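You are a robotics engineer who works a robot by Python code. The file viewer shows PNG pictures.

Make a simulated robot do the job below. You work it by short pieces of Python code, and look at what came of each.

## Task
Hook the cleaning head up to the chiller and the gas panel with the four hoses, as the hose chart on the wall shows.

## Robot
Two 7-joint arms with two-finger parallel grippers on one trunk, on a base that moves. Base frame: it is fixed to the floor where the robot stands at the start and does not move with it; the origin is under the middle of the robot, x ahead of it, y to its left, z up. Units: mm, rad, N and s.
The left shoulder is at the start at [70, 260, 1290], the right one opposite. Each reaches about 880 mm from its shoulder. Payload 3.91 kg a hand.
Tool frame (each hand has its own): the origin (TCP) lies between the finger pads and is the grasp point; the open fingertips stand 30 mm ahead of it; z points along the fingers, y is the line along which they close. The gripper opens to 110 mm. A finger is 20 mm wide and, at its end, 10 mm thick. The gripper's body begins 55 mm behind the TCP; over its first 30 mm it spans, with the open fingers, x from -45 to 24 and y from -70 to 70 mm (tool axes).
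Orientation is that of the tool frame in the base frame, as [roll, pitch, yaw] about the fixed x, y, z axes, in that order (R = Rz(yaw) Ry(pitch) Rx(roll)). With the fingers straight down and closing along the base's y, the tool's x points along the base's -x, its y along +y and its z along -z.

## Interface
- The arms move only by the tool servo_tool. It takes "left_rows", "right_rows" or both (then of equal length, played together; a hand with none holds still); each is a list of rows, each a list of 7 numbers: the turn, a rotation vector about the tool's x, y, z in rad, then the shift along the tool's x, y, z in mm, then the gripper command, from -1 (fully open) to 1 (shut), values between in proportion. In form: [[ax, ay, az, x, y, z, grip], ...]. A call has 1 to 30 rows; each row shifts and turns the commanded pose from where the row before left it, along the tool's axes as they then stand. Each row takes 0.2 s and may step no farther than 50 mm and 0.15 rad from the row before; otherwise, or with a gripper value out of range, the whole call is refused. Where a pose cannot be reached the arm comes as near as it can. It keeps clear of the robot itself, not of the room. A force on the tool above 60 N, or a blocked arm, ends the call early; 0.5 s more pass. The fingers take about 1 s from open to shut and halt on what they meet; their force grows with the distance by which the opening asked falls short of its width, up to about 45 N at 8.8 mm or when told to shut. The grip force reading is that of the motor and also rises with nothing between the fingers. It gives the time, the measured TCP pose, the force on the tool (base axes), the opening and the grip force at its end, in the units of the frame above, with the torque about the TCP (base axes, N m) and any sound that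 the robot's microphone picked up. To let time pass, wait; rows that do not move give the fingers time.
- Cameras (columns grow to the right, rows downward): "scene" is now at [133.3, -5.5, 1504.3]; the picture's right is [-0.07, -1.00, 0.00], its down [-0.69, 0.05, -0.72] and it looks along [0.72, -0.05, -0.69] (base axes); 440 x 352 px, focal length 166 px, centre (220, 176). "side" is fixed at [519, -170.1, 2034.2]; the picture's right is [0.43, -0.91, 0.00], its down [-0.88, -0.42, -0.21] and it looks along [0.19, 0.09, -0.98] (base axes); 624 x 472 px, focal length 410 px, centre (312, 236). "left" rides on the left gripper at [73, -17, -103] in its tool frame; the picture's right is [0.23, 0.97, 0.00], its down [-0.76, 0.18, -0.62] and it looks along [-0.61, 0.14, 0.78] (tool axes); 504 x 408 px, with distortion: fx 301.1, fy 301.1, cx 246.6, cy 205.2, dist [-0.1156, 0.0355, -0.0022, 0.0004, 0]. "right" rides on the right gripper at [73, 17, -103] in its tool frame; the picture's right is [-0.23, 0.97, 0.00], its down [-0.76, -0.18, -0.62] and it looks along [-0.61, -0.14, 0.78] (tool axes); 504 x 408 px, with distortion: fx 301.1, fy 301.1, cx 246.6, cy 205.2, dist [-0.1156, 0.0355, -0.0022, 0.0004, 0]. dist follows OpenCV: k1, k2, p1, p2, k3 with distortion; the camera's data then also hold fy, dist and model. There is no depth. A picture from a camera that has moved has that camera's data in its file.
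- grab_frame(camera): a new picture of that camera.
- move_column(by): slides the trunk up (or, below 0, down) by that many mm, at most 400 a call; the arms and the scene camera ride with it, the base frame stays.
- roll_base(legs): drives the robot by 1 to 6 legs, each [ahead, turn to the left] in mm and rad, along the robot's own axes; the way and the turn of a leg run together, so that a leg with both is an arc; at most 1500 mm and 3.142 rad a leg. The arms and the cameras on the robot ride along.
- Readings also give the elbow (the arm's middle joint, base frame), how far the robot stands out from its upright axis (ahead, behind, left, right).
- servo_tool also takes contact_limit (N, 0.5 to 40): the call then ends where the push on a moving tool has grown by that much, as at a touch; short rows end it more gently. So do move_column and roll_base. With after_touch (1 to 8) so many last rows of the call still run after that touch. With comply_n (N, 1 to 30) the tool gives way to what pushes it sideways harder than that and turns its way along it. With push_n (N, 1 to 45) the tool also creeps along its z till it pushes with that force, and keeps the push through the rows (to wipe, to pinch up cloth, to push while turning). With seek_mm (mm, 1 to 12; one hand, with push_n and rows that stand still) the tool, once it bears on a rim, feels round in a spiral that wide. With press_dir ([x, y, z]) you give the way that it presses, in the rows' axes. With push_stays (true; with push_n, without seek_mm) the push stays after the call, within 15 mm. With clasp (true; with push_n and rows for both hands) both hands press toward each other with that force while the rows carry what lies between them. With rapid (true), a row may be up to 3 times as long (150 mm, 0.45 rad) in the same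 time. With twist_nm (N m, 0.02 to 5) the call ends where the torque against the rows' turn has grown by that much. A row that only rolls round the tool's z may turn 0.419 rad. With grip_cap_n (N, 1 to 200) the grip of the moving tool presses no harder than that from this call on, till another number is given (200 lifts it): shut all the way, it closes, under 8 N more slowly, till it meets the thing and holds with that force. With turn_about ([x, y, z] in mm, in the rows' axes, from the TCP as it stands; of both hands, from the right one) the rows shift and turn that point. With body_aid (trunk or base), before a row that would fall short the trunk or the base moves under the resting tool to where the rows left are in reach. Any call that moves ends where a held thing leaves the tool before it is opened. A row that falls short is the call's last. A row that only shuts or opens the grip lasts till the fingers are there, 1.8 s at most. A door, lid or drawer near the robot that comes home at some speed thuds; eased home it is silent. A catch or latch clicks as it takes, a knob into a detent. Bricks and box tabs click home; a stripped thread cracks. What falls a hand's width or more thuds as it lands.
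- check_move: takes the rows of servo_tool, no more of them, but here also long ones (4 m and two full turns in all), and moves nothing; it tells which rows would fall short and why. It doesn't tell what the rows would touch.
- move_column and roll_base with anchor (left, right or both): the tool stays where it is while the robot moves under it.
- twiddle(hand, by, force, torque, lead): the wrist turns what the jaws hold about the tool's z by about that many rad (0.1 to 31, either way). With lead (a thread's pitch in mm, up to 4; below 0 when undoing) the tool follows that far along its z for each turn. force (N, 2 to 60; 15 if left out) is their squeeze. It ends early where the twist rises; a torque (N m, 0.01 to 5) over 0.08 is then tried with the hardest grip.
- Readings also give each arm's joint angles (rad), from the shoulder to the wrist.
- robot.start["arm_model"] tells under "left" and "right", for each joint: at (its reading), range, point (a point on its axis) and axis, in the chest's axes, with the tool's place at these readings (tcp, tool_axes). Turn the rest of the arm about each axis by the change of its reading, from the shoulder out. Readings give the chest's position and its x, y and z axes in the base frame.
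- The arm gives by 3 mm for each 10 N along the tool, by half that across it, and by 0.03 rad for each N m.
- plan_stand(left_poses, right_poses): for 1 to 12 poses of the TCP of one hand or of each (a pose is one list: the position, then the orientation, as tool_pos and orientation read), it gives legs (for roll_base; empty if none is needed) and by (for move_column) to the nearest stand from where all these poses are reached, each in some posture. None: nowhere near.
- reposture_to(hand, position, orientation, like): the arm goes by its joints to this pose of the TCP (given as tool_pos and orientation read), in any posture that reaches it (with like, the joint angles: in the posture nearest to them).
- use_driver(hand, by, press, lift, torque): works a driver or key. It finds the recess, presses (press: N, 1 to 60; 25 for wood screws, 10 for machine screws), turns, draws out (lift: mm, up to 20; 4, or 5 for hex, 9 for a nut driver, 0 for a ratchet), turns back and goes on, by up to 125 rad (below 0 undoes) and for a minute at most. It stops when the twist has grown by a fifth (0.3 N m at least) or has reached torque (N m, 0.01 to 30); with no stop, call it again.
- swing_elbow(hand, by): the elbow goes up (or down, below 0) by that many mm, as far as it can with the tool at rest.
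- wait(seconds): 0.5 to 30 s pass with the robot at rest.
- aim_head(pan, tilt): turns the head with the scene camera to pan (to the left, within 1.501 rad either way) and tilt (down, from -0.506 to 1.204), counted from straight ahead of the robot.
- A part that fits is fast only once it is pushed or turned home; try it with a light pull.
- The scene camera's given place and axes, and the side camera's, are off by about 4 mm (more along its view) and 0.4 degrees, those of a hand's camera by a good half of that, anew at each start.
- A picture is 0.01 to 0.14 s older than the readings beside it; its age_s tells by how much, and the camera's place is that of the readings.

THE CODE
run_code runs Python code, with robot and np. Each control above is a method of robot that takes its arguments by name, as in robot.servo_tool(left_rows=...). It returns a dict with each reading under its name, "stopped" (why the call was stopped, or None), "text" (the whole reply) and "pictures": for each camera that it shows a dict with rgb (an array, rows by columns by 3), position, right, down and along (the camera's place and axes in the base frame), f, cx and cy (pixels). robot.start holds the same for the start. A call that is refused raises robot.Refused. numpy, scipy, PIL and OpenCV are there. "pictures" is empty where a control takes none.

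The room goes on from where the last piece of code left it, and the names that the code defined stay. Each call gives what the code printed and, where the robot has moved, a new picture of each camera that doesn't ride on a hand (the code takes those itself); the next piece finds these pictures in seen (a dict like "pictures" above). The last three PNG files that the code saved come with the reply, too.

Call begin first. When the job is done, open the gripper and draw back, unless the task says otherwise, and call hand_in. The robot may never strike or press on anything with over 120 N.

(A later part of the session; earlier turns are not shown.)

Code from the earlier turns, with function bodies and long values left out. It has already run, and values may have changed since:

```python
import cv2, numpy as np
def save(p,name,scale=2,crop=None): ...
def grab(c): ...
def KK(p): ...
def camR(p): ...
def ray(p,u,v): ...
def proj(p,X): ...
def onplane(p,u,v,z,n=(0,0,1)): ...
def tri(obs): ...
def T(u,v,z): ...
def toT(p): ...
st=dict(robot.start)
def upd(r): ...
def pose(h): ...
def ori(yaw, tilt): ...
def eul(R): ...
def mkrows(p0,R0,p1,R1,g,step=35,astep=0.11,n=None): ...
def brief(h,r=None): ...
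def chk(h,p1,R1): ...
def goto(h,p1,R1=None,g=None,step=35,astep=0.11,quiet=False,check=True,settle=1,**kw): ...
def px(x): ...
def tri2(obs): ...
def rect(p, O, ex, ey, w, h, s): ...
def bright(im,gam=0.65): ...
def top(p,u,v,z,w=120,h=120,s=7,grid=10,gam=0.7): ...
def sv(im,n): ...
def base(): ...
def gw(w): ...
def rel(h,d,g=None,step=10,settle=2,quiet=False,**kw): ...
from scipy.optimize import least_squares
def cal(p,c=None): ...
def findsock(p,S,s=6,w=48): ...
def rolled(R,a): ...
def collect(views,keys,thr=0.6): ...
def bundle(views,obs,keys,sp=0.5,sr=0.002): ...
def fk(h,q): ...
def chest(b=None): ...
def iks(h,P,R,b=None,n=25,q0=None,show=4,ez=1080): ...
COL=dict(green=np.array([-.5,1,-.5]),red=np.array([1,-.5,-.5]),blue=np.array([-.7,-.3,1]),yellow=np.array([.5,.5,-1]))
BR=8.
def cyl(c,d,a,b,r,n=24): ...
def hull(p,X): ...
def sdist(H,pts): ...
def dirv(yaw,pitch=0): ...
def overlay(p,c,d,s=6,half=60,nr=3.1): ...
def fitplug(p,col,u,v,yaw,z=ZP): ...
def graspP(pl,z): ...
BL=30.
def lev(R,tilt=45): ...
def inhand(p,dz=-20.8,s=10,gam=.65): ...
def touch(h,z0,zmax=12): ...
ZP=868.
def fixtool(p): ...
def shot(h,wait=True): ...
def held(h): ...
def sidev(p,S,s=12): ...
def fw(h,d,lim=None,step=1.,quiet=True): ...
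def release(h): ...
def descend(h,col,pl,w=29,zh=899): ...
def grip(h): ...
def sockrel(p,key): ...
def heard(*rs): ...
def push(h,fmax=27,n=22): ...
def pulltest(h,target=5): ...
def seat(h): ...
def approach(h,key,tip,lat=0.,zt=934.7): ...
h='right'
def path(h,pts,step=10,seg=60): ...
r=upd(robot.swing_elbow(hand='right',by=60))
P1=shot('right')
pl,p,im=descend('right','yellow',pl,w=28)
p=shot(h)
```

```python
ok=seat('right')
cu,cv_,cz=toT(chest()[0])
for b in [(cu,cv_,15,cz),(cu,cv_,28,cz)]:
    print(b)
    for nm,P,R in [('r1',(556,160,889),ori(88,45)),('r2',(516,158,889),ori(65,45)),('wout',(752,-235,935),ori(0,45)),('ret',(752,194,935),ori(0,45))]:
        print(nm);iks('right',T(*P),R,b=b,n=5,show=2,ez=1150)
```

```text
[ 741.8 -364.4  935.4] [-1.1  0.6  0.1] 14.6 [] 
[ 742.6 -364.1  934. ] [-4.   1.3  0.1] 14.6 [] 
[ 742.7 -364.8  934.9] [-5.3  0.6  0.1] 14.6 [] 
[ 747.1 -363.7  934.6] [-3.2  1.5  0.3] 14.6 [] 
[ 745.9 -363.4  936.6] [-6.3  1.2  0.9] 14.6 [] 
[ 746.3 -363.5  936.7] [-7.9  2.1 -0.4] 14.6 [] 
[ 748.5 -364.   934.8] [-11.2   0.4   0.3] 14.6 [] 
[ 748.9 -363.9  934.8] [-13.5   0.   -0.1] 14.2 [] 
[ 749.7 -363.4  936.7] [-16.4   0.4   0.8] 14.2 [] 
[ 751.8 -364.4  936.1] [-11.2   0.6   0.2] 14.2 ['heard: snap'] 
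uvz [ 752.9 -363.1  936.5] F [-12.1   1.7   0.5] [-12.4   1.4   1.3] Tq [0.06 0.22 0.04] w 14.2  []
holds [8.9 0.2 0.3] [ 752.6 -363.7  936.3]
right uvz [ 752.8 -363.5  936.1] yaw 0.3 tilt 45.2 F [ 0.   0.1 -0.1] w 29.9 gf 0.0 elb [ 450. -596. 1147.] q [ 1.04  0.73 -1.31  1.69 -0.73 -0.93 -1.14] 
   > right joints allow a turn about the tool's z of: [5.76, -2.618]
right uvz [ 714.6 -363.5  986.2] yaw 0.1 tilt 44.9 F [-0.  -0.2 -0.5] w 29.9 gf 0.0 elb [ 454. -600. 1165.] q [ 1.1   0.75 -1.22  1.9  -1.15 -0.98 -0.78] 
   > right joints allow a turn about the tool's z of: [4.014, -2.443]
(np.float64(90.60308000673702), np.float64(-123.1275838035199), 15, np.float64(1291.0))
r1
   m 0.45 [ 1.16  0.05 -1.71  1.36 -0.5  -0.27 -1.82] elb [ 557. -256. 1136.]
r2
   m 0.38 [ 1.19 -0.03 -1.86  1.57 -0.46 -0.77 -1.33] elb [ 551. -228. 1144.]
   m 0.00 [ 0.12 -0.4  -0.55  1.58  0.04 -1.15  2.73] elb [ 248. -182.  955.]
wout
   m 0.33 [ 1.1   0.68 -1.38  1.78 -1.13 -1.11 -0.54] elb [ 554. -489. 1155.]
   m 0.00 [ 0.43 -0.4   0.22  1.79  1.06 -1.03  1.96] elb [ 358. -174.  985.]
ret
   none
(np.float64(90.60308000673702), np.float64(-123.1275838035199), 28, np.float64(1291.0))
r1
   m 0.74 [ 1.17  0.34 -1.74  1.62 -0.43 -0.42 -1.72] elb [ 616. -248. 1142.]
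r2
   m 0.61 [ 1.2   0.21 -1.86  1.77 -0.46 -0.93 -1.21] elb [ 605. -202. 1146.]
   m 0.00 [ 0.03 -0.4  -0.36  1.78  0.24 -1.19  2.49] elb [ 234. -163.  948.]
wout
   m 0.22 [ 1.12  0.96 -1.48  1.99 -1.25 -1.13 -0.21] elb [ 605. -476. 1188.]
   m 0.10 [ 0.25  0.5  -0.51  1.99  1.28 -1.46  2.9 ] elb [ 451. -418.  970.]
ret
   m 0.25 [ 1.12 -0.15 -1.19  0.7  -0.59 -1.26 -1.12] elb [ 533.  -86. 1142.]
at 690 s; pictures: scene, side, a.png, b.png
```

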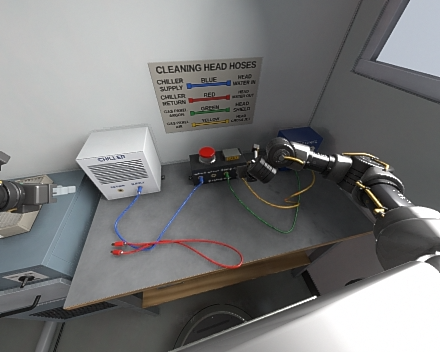

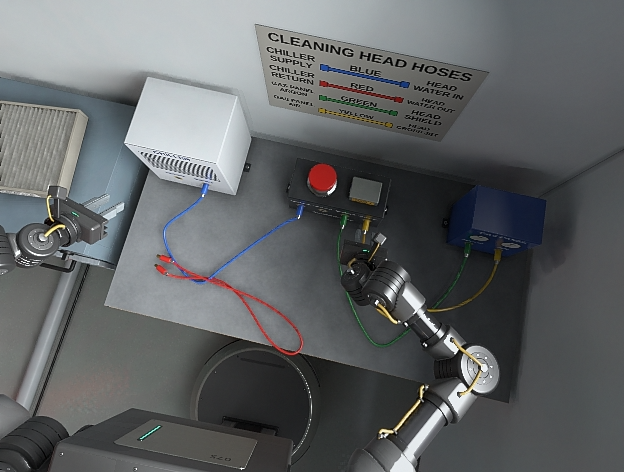

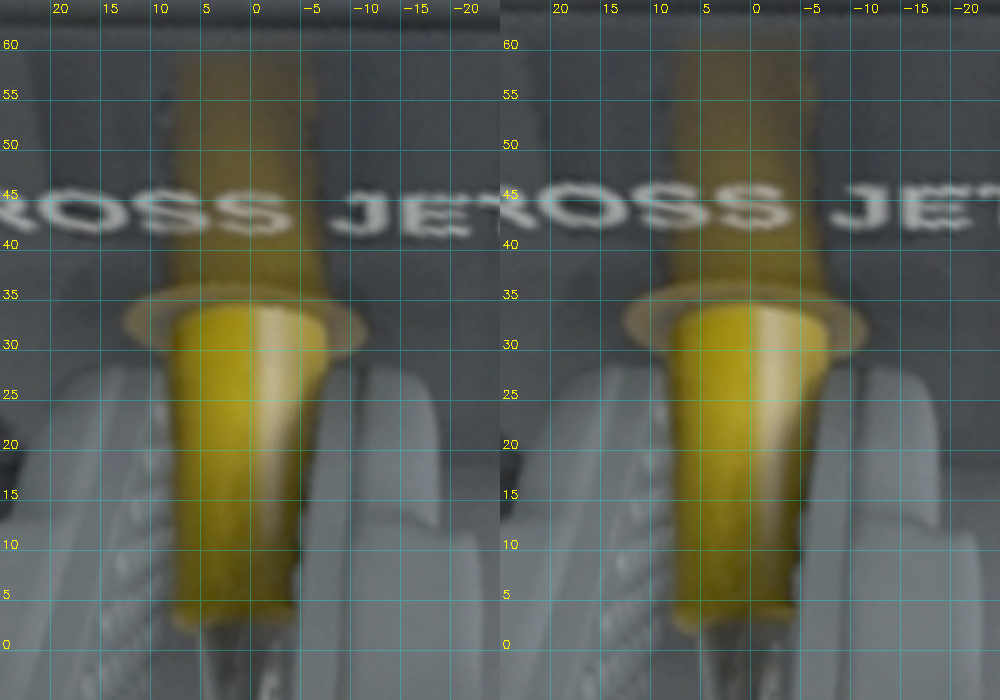

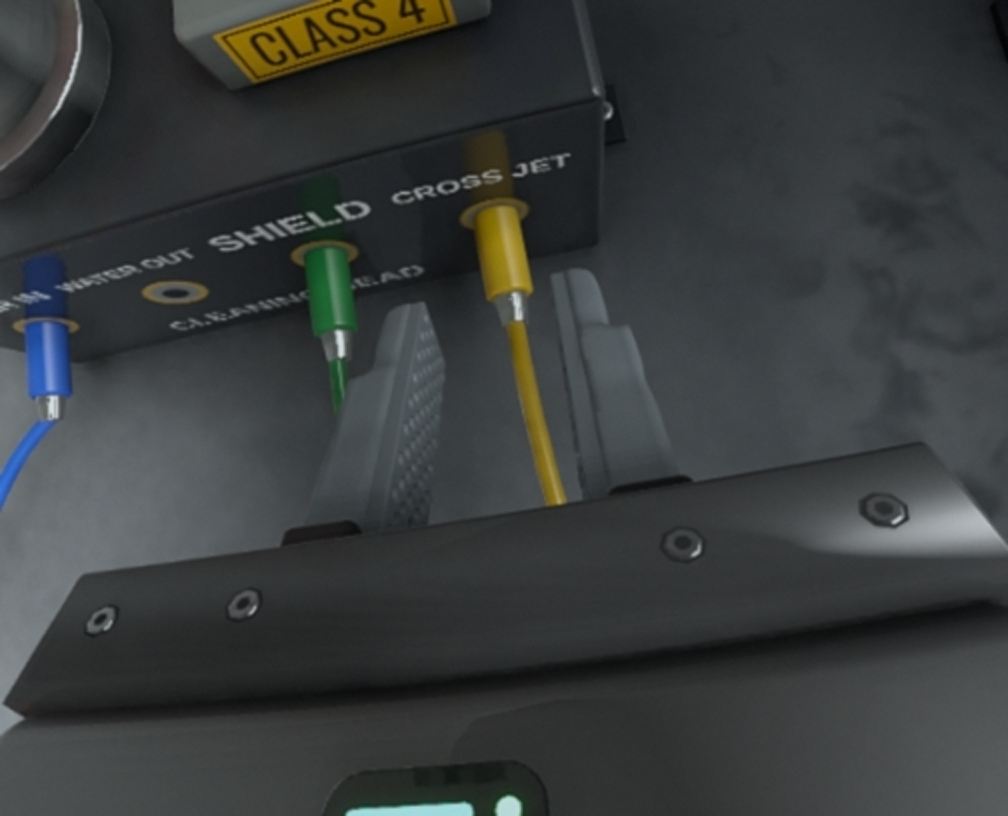

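```python
goto(h,T(620,-280,1060),ori(10,45),step=20,quiet=True)
r=upd(robot.roll_base(legs=[[0,float(np.radians(16)-base()[2])]]));print(base());brief('right',r);brief('left')
goto(h,T(590,0,1030),ori(55,45),step=25,g=gw(50))
goto(h,T(548,150,950),ori(85,45),step=25,astep=.07,settle=2)
P1=shot('right');save(P1,'b.png');sv(top(P1,545,170,868,140,140,6,10),'a.png')
```

```text
(np.float64(90.42874724975121), np.float64(-120.12431756659687), np.float64(0.27281516050868615))
right uvz [ 637.2 -157.5 1060.9] yaw 23.2 tilt 45.3 F [-0.2 -0.5 -0.4] w 29.9 gf 0.1 elb [ 602. -406. 1328.] q [ 1.69  0.5  -1.85  2.33 -1.46 -0.86  0.17] 
left uvz [ 523.6  359.1 1129.2] yaw -1.8 tilt 45.1 F [0.4 0.5 0.4] w 30.4 gf 0.1 elb [ 157.  516. 1337.] q [ 1.87  1.18 -1.84  2.19 -0.88 -0.39 -0.98] 
right uvz [ 588.4   -0.3 1030.7] yaw 55.2 tilt 45.1 F [ 0.3  0.  -0.5] w 50.2 gf 0.0 elb [ 603. -362. 1266.] q [ 1.52  0.38 -1.74  2.1  -0.9  -0.78 -0.79] 
   > right joints allow a turn about the tool's z of: [3.84, -2.269]
right uvz [553.1 147.8 948.2] yaw 84.8 tilt 45.0 F [-0.  -0.6 -0.1] w 50.2 gf 0.2 elb [ 585. -267. 1196.] q [ 1.34  0.1  -1.79  1.58 -0.52 -0.36 -1.55] 
   > right joints allow a turn about the tool's z of: [5.236, -1.92]
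at 698 s; pictures: scene, side, b.png, a.png
```

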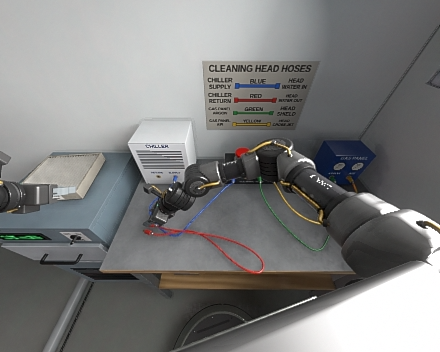

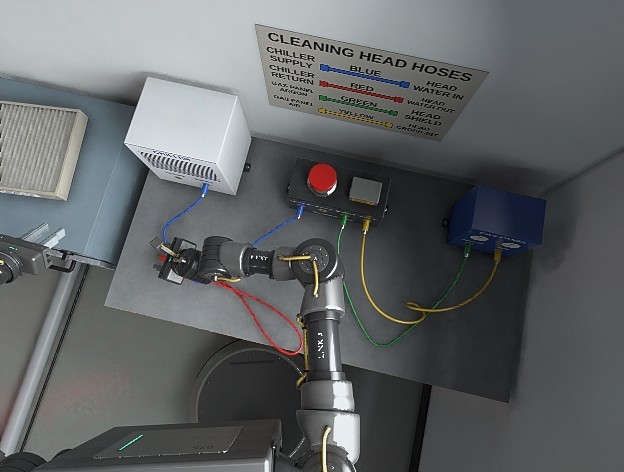

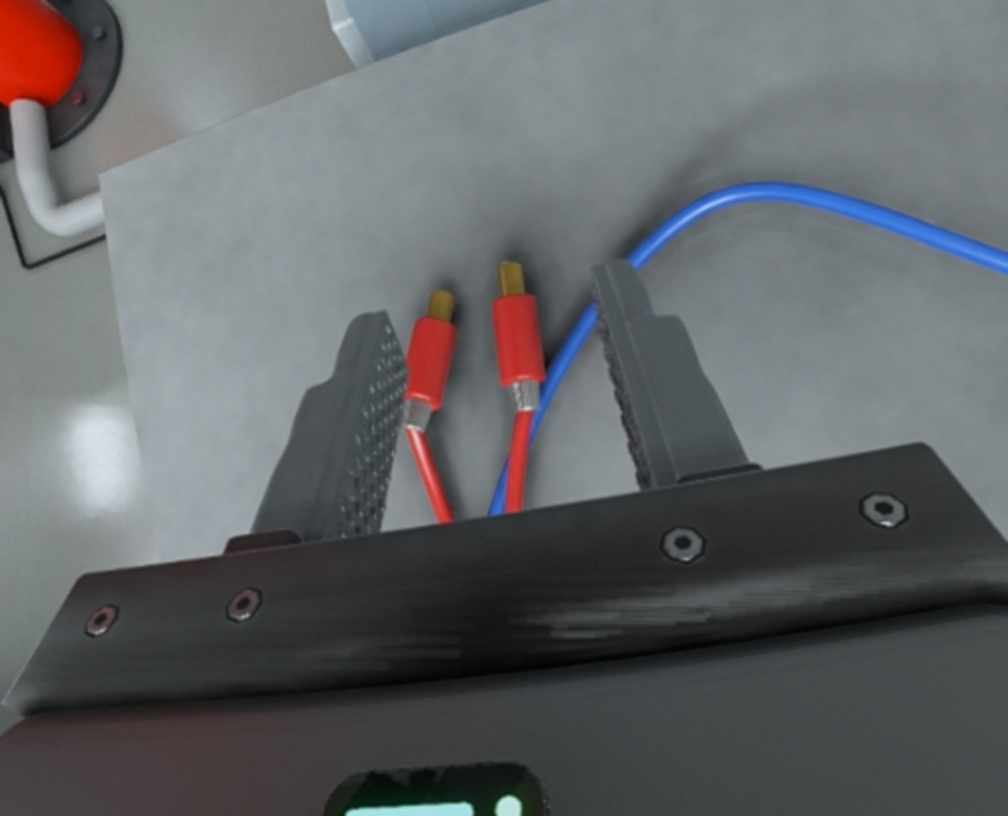

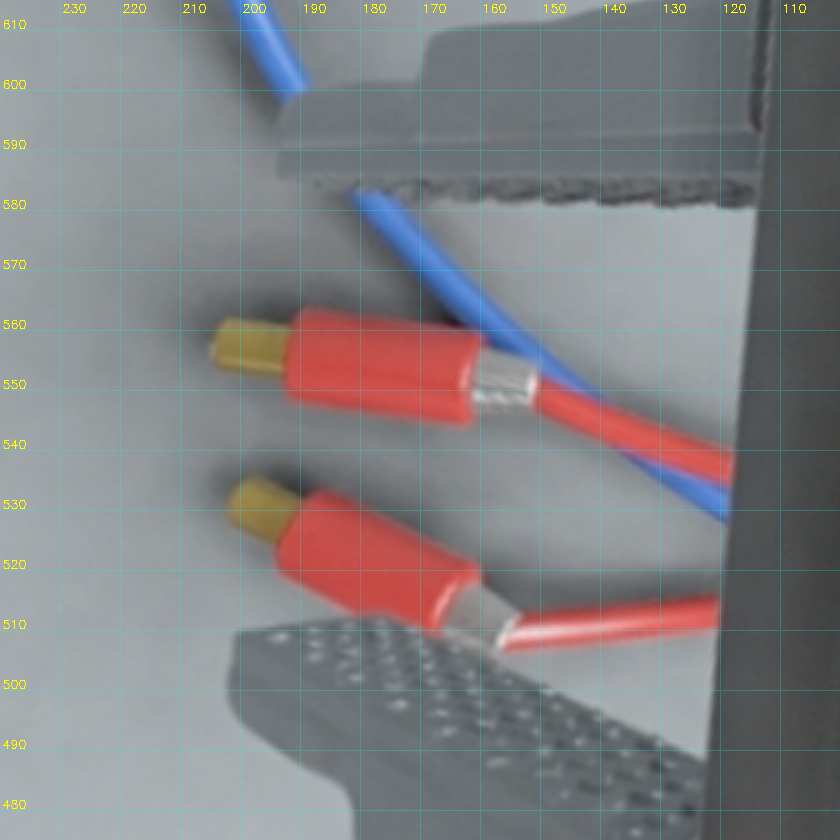

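```python
def fitplug2(p,col,u,v,yaw,z=ZP,rad=14):
    # as fitplug, but only pixels near this plug count
    im=p['rgb'].astype(float);sc=(im@COL[col])/(im.mean(2)+25);x=np.array([u,v,yaw],float)
    H=hull(p,cyl(T(u,v,z),dirv(yaw),-BL/2,BL/2,BR));lo=np.maximum(H.min(0)-25,0).astype(int);hi=np.minimum(H.max(0)+25,[503,407]).astype(int)
    xx,yy=np.meshgrid(np.arange(lo[0],hi[0]),np.arange(lo[1],hi[1]));pts=np.c_[xx.ravel(),yy.ravel()].astype(float);val=sc[yy,xx].ravel()
    k=sdist(H,pts)<rad;pts=pts[k];val=val[k]
    hi=np.percentile(val,92);val=np.clip(val/hi*1.9-.7,0,1)
    for soft in(2,.7):
        f=lambda x:1/(1+np.exp(np.clip(sdist(hull(p,cyl(T(x[0],x[1],z),dirv(x[2]),-BL/2,BL/2,BR)),pts)/soft,-30,30)))-val
        x=least_squares(f,x,x_scale=[1,1,3]).x
    return x,overlay(p,T(x[0],x[1],z),dirv(x[2]),nr=4)
fitplug1=fitplug;fitplug=fitplug2
pl,im=fitplug(P1,'red',554,177,81);print(pl)
OFF=5.
pl,p,im=descend('right','red',pl,w=23,zh=906);sv(im,'a.png');sv(inhand(p,ZP-p['tp'][2]),'b.png')
```

```text
[553.755 176.177  81.967]
plug [553.4 174.8  81.7] off [ 0.6 -1.   0. ]
plug [554.  176.1  82.2] off [0.2 0.5 0. ]
right uvz [551.7 171.  905.4] yaw 80.8 tilt 45.2 F [-0.1 -0.1 -0.3] w 23.2 gf 0.1 elb [ 569. -241. 1164.] q [ 1.25  0.03 -1.82  1.44 -0.44 -0.4  -1.6 ]
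at 703 s; pictures: scene, side, a.png, b.png
```

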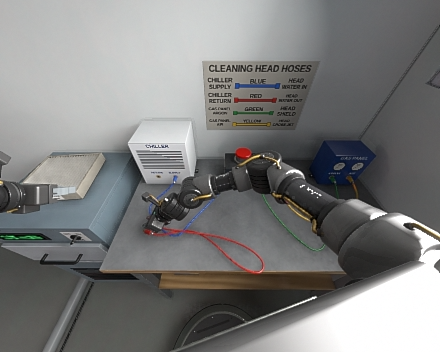

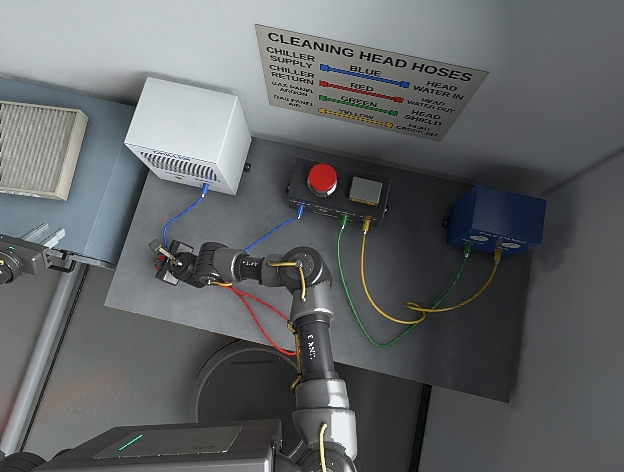

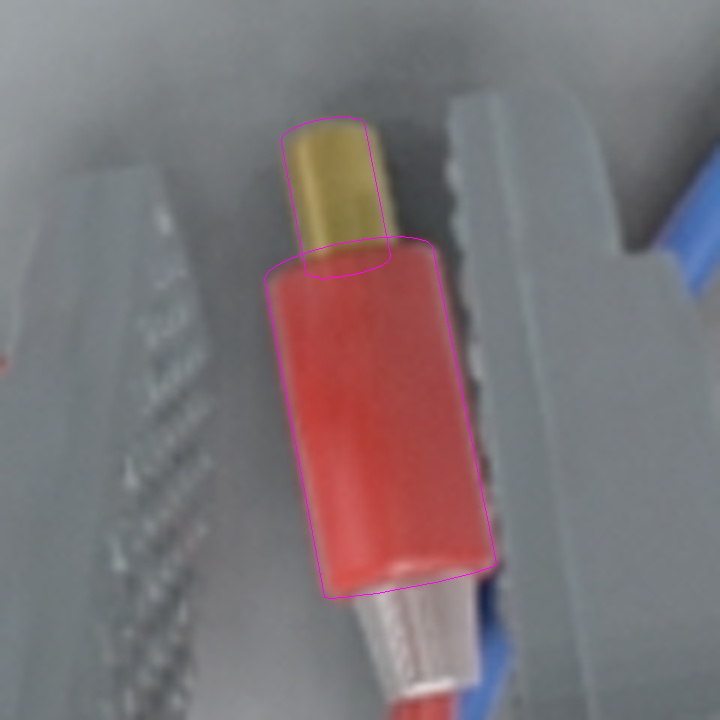

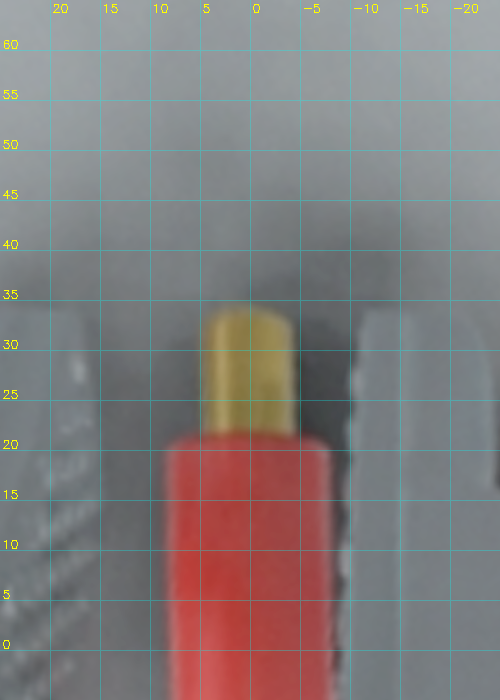

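```python
rel(h,(1,0,0),quiet=True)
r=rel(h,(0,0,-22),step=0.8,contact_limit=3,settle=0,quiet=True);z=pose(h)[0][2];print('touch',z,bool(r['stopped']),st['right_force'])
p=shot(h);save(p,'a.png')
if z<892.5:
    rel(h,(0,0,0),g=gw(12),settle=5,grip_cap_n=30);held(h)
    rel(h,(0,0,3),step=1,quiet=True);held(h)
    rel(h,(10,46,0),step=3);held(h)
    rel(h,(0,0,-2),step=1,quiet=True)
    rel(h,(0,0,0),g=gw(30),settle=4,quiet=True)
    rel(h,(-2,-13,45),step=8)
    P1=shot(h);save(P1,'b.png');sv(top(P1,550,200,868,140,140,6,10),'c.png')
```

```text
touch 888.9 True [-0.5, 0.9, 1.1]
right uvz [554.7 170.8 888.6] yaw 80.9 tilt 45.3 F [-0.4 -0.7  0.3] w 14.8 gf 13.6 elb [ 561. -238. 1156.] q [ 1.22  0.02 -1.84  1.4  -0.4  -0.38 -1.63] 
   > right joints allow a turn about the tool's z of: [3.665, -1.92]
right uvz [563.5 214.7 890.5] yaw 80.9 tilt 45.3 F [ 0.  -0.8 -0.4] w 14.8 gf 13.2 elb [ 543. -194. 1156.] q [ 1.22 -0.1  -1.82  1.19 -0.42 -0.29 -1.64] 
   > right joints allow a turn about the tool's z of: [2.967, -1.92]
right uvz [561.7 204.3 934.9] yaw 80.8 tilt 45.3 F [-0.3  0.4  0.6] w 30.2 gf 0.0 elb [ 560. -208. 1181.] q [ 1.29 -0.04 -1.77  1.35 -0.51 -0.35 -1.56] 
   > right joints allow a turn about the tool's z of: [3.491, -2.094]
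at 720 s; pictures: scene, side, a.png, b.png, c.png
```

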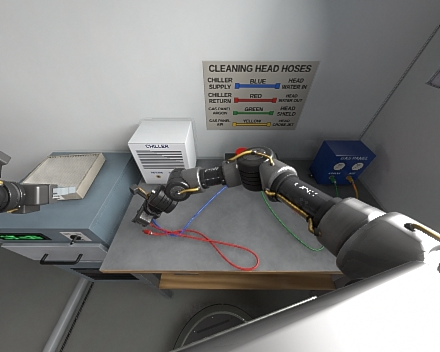

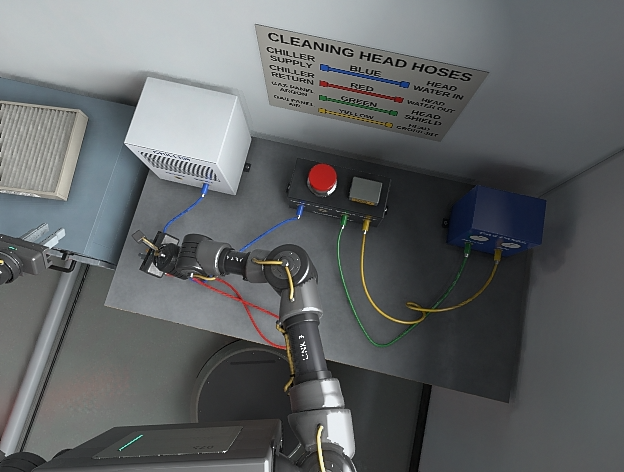

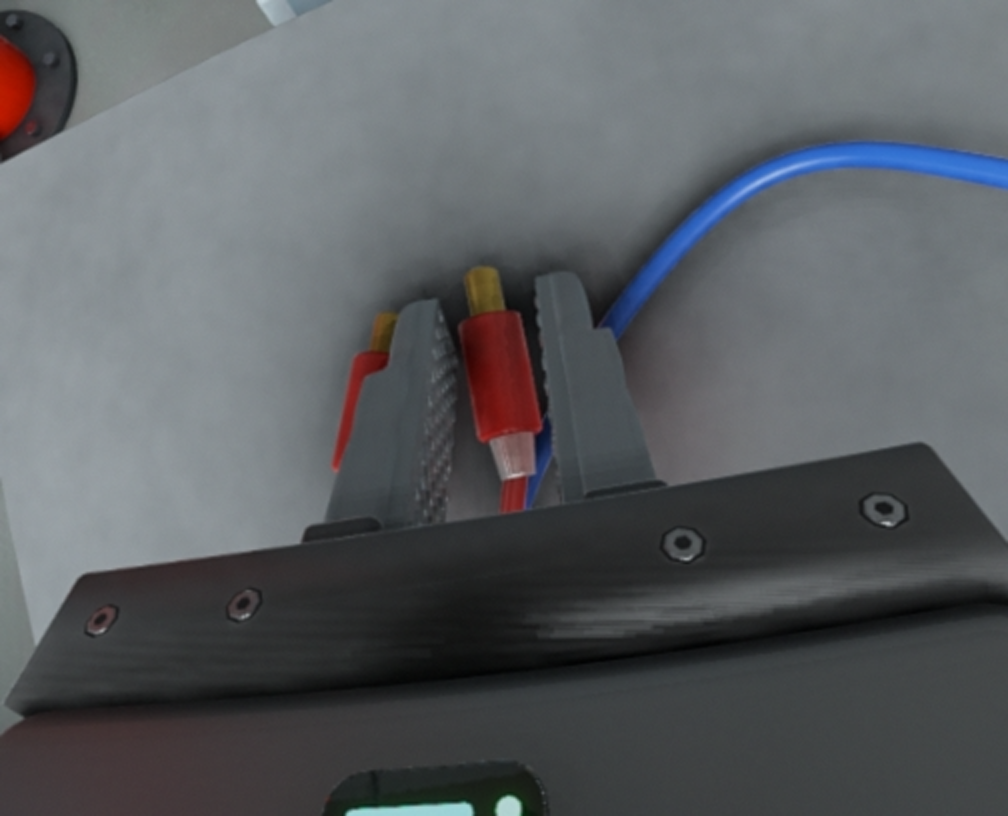

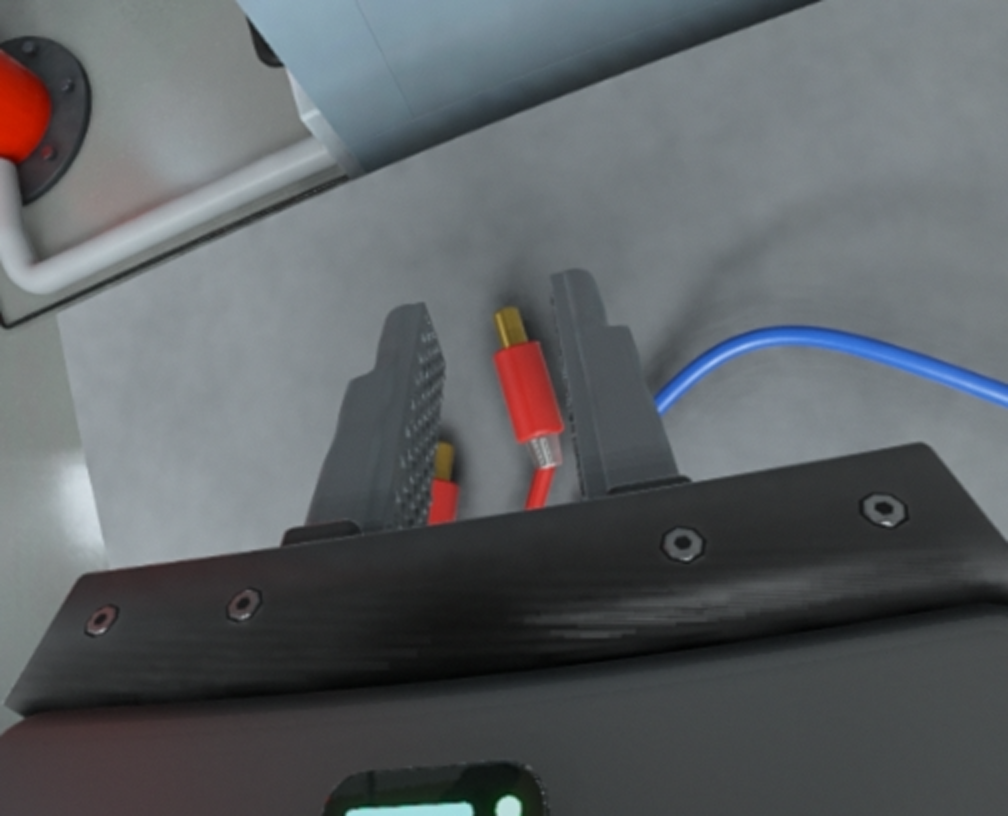

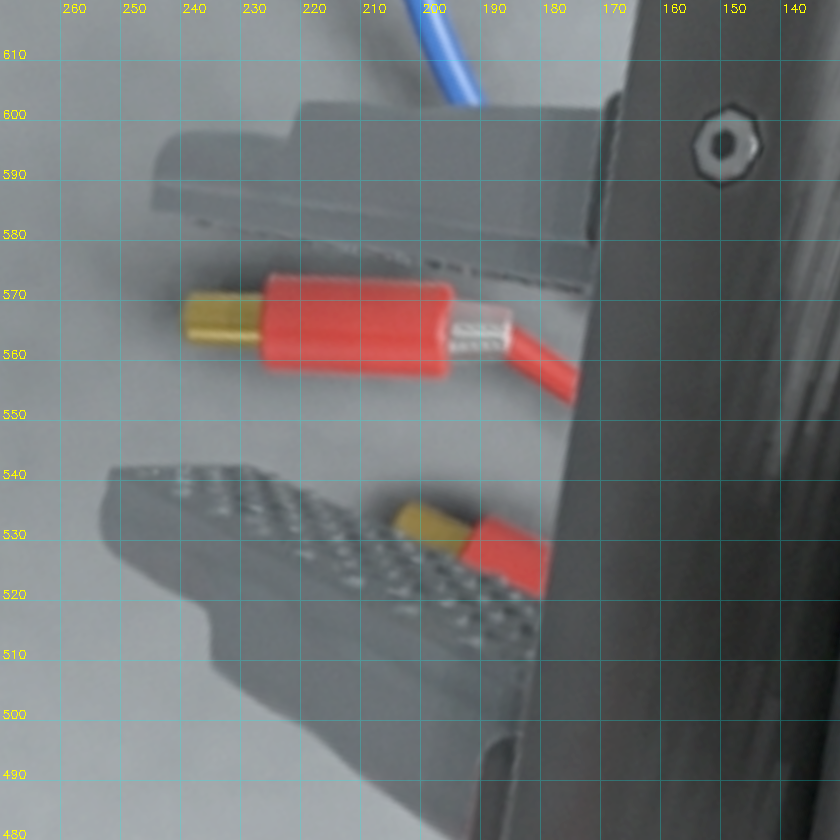

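```python
OFF=18.3
pl,im=fitplug(P1,'red',565.5,211,86);print(pl)
pl,p,im=descend('right','red',pl,w=26);sv(im,'a.png')
sv(grip('right'),'b.png')
```

```text
[565.406 210.535  87.08 ]
plug [565.3 209.9  87.3] off [ 0.1 -1.6  0. ]
plug [565.8 212.6  87.3] off [-0.  -0.4  0. ]
right uvz [563.6 192.  898.6] yaw 87.3 tilt 44.9 F [ 0.5 -0.8  0.5] w 25.8 gf 0.0 elb [ 555. -219. 1165.] q [ 1.25 -0.03 -1.83  1.26 -0.44 -0.2  -1.7 ] 
touch at 889.0 True
dz -20.54309439332144 14.7 13.6 [0.1, -0.9, 0.1]
right uvz [564.5 191.2 908.8] yaw 87.2 tilt 45.0 F [-0.6 -0.4 -0.2] w 14.6 gf 26.3 elb [ 559. -219. 1171.] q [ 1.26 -0.03 -1.82  1.29 -0.46 -0.21 -1.69]
at 736 s; pictures: scene, side, a.png, b.png
```

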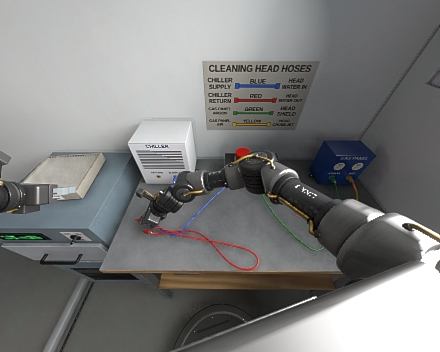

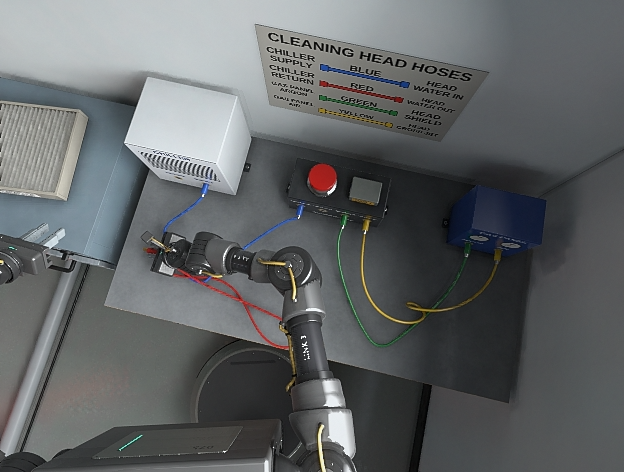

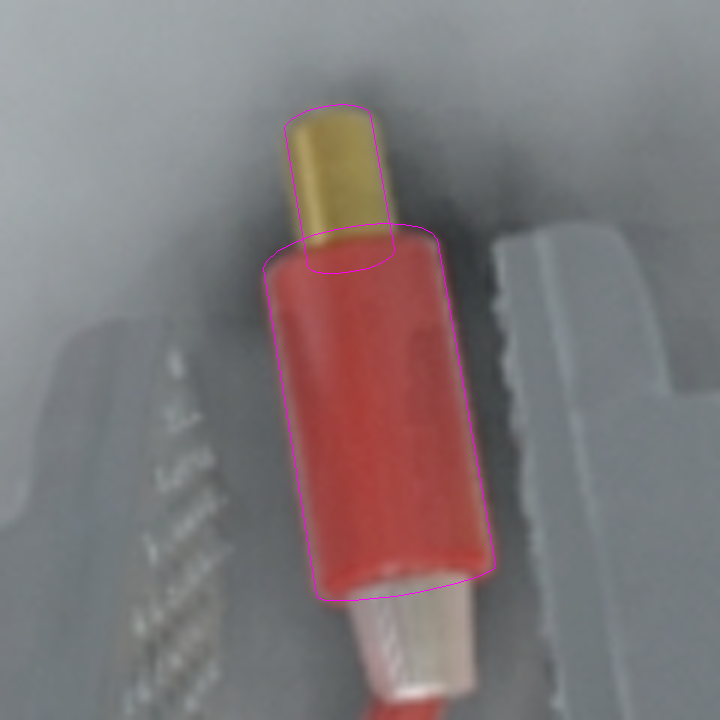

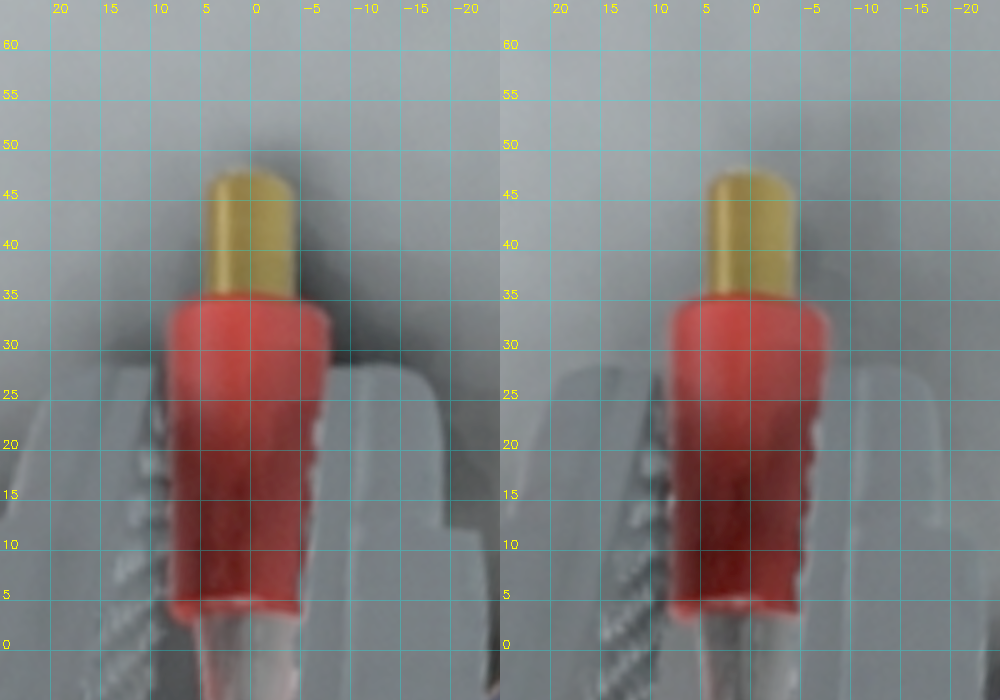

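```python
path(h,[((580,175,980),82),((650,100,1030),62),((710,-40,1040),32),((725,-190,1030),8),((724,-235.5,990),0),((724,-235.5,934.7),0)],step=9,seg=160)
p=shot(h);print(sockrel(p,'wout'));sv(inhand(p,-20),'a.png');save(p,'c.png')
```

```text
right uvz [579.1 175.1 978.5] yaw 82.5 tilt 45.3 F [ 0.5  0.4 -0.4] w 14.6 gf 25.8 elb [ 583. -242. 1216.] q [ 1.37  0.05 -1.73  1.47 -0.58 -0.3  -1.52] 
right uvz [ 649.6   99.3 1030.6] yaw 61.9 tilt 45.0 F [-0.4 -0.3 -0.5] w 14.6 gf 25.5 elb [ 600. -304. 1248.] q [ 1.45  0.22 -1.64  1.64 -0.76 -0.51 -1.19] 
right uvz [ 709.8  -40.  1041.6] yaw 31.7 tilt 44.9 F [0.2 0.5 0.2] w 14.6 gf 25.8 elb [ 608. -375. 1267.] q [ 1.51  0.41 -1.65  1.84 -1.08 -0.78 -0.61] 
right uvz [ 726.1 -189.4 1029.5] yaw 8.3 tilt 45.2 F [ 0.8 -0.4  0.9] w 14.6 gf 26.1 elb [ 599. -434. 1312.] q [ 1.68  0.56 -1.93  2.02 -1.25 -0.83 -0.01] 
right uvz [ 723.5 -235.9  989.2] yaw -0.4 tilt 45.1 F [-0.3  0.2 -0.7] w 14.6 gf 25.0 elb [ 600. -437. 1298.] q [ 1.64  0.57 -2.05  2.   -1.26 -0.91  0.16] 
right uvz [ 724.2 -234.5  933.7] yaw 0.1 tilt 44.7 F [ 0.2  0.3 -0.5] w 14.6 gf 25.0 elb [ 597. -440. 1258.] q [ 1.54  0.57 -2.08  1.91 -1.08 -0.98  0.  ] 
(array([ 60.725,  -0.771, -19.119]), 0.8291921019554138)
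at 753 s; pictures: scene, side, a.png, c.png
```

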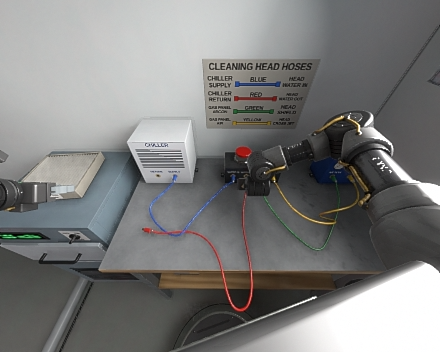

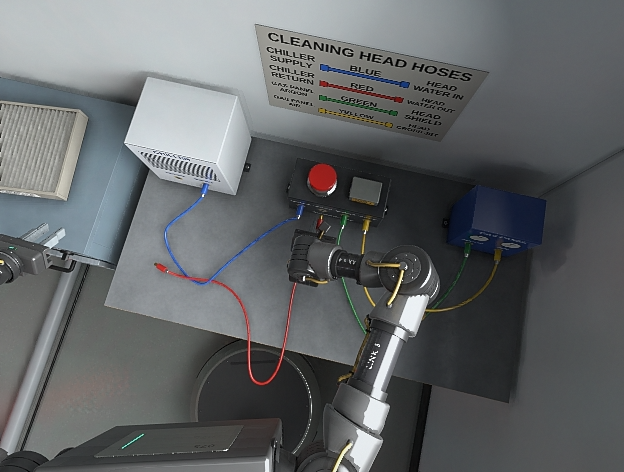

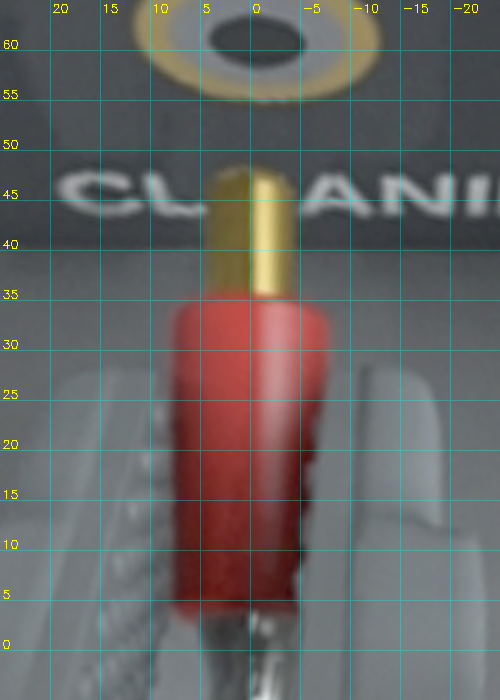

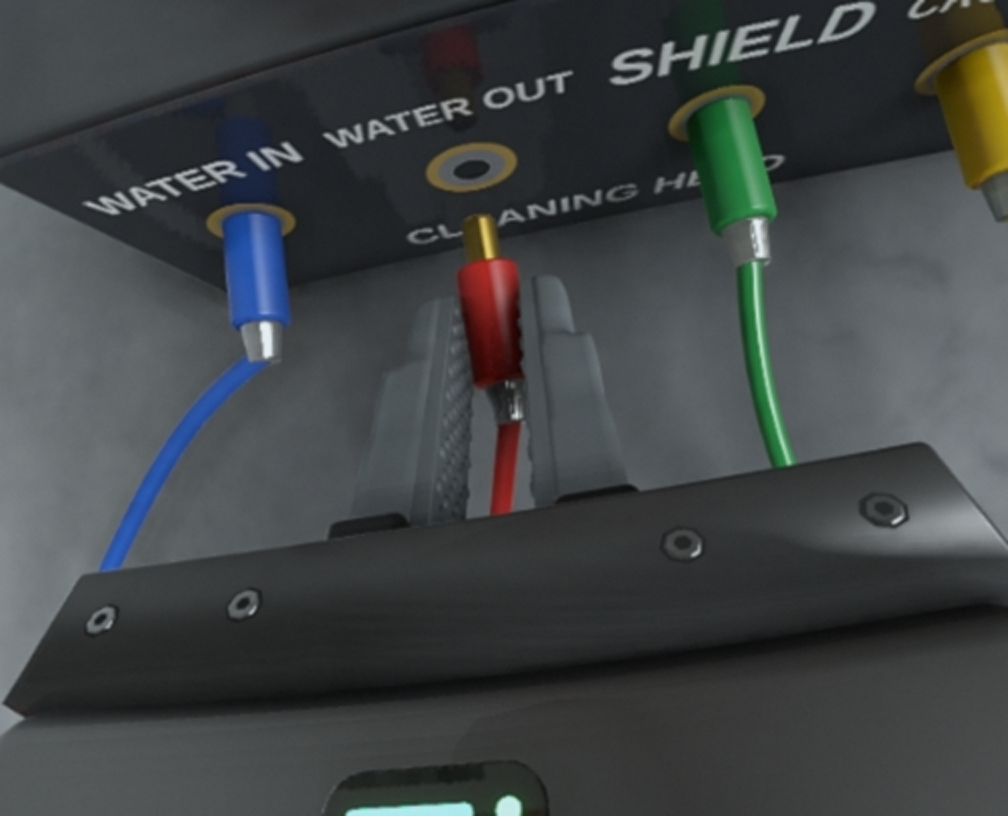

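```python
approach('right','wout',47.5,lat=0.,zt=934.6)
```

```text
[ 60.7  -0.8 -19.2] 0.8263455033302307 934.0093851048321
[ 53.8   0.4 -21.7] 0.7176216840744019 936.0926311073611
[ 54.6   0.5 -22.2] 0.7024806141853333 933.9540615433141
uvz [ 739.5 -234.9  934.7] F [-0.1  0.2  1.2] [ 0.4 -0.6  0.3] Tq [-0.03 -0.04  0.  ] w 14.6  []
[ 738.473 -234.426  934.36 ] [ 739.463 -235.027  934.7  ]
at 760 s; pictures: scene, side, a.png
```

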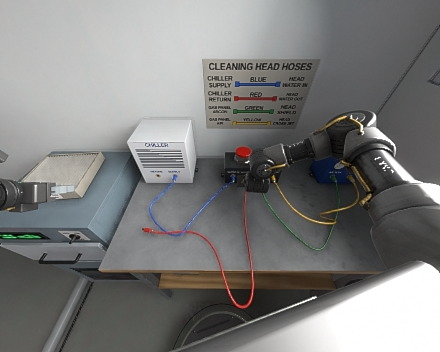

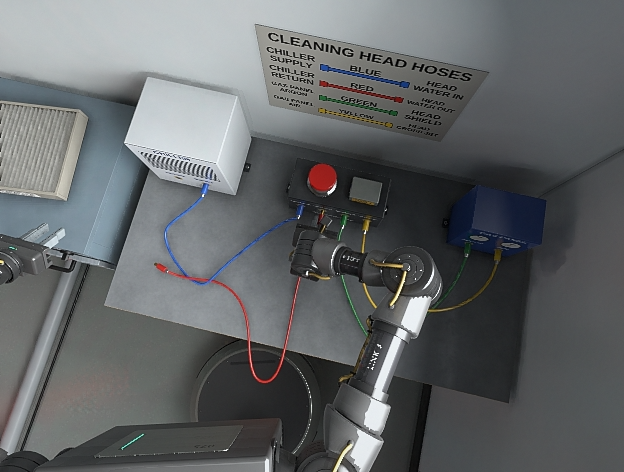

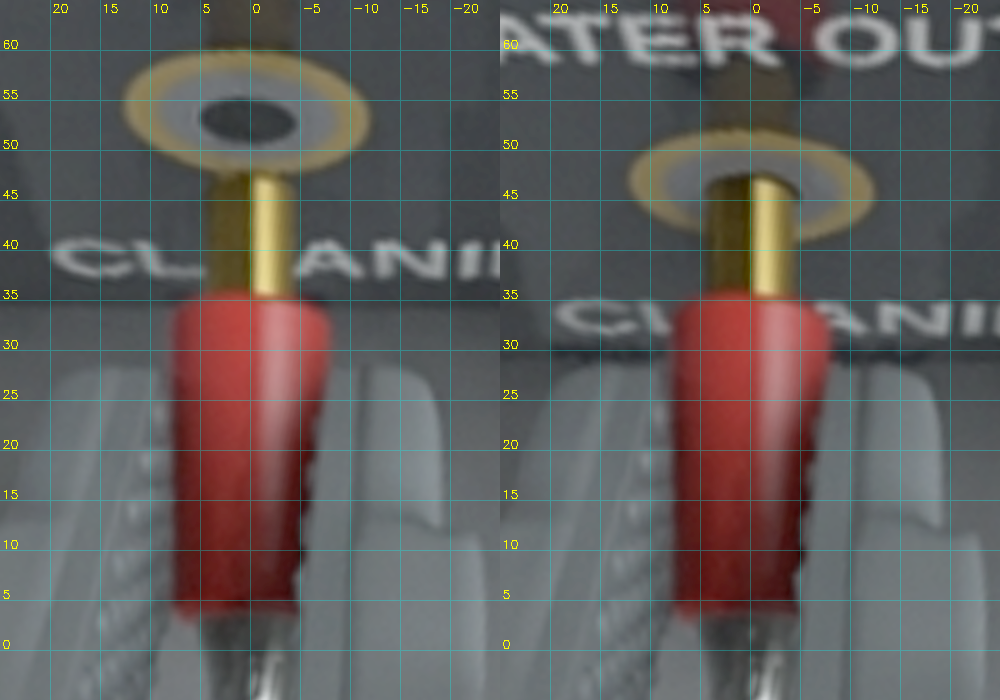

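```python
ok=seat('right')
S1=grab('side');sv(top(S1,540,0,866,700,600,1.6,50),'c.png')
```

```text
[ 739.8 -235.   935. ] [-1.7  0.4 -0.1] 14.6 [] 
[ 741.7 -234.8  935.7] [-3.  -0.7 -1. ] 14.6 [] 
[ 741.6 -235.   935.2] [-3.9 -0.7  2.1] 14.6 [] 
[ 743.7 -235.8  936.3] [-5.  -0.   2.7] 14.6 [] 
[ 744.8 -234.9  934.8] [-3.4 -0.3  0.8] 14.6 [] 
[ 745.1 -235.1  934.9] [-6.5  1.8  0. ] 14.6 [] 
[ 747.4 -236.1  935.6] [-8.3  0.3  0.7] 14.6 [] 
[ 747.3 -235.3  936.2] [-10.5  -1.4   0. ] 14.6 [] 
[ 747.7 -235.6  936.3] [-11.8  -0.5  -0.6] 14.4 [] 
[ 748.1 -235.   936.8] [-14.   -0.5   0.2] 14.4 [] 
[ 747.6 -235.   936.2] [-15.1  -0.9   0.4] 14.4 [] 
[ 753.4 -236.   935.9] [-13.1  -3.4  -1.8] 14.4 ['heard: snap'] 
uvz [ 753.4 -236.1  935.9] F [-13.5  -1.2  -1.4] [-13.    0.   -1.3] Tq [-0.01  0.32 -0.01] w 14.4  []
holds [5.7 0.1 0.6] [ 752.  -234.6  935. ]
right uvz [ 749.3 -235.8  936.4] yaw 0.2 tilt 44.9 F [-0.1  1.3  0.3] w 30.7 gf 0.1 elb [ 598. -447. 1261.] q [ 1.57  0.59 -2.1   1.84 -0.96 -0.92 -0.13] 
   > right joints allow a turn about the tool's z of: [6.283, -3.142]
right uvz [ 714.  -233.6  987.8] yaw 0.2 tilt 44.9 F [ 0.7 -0.6 -0.3] w 30.7 gf 0.1 elb [ 598. -435. 1301.] q [ 1.66  0.56 -2.06  2.04 -1.28 -0.91  0.22] 
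   > right joints allow a turn about the tool's z of: [2.793, -3.316]
at 796 s; pictures: scene, side, a.png, b.png, c.png
```

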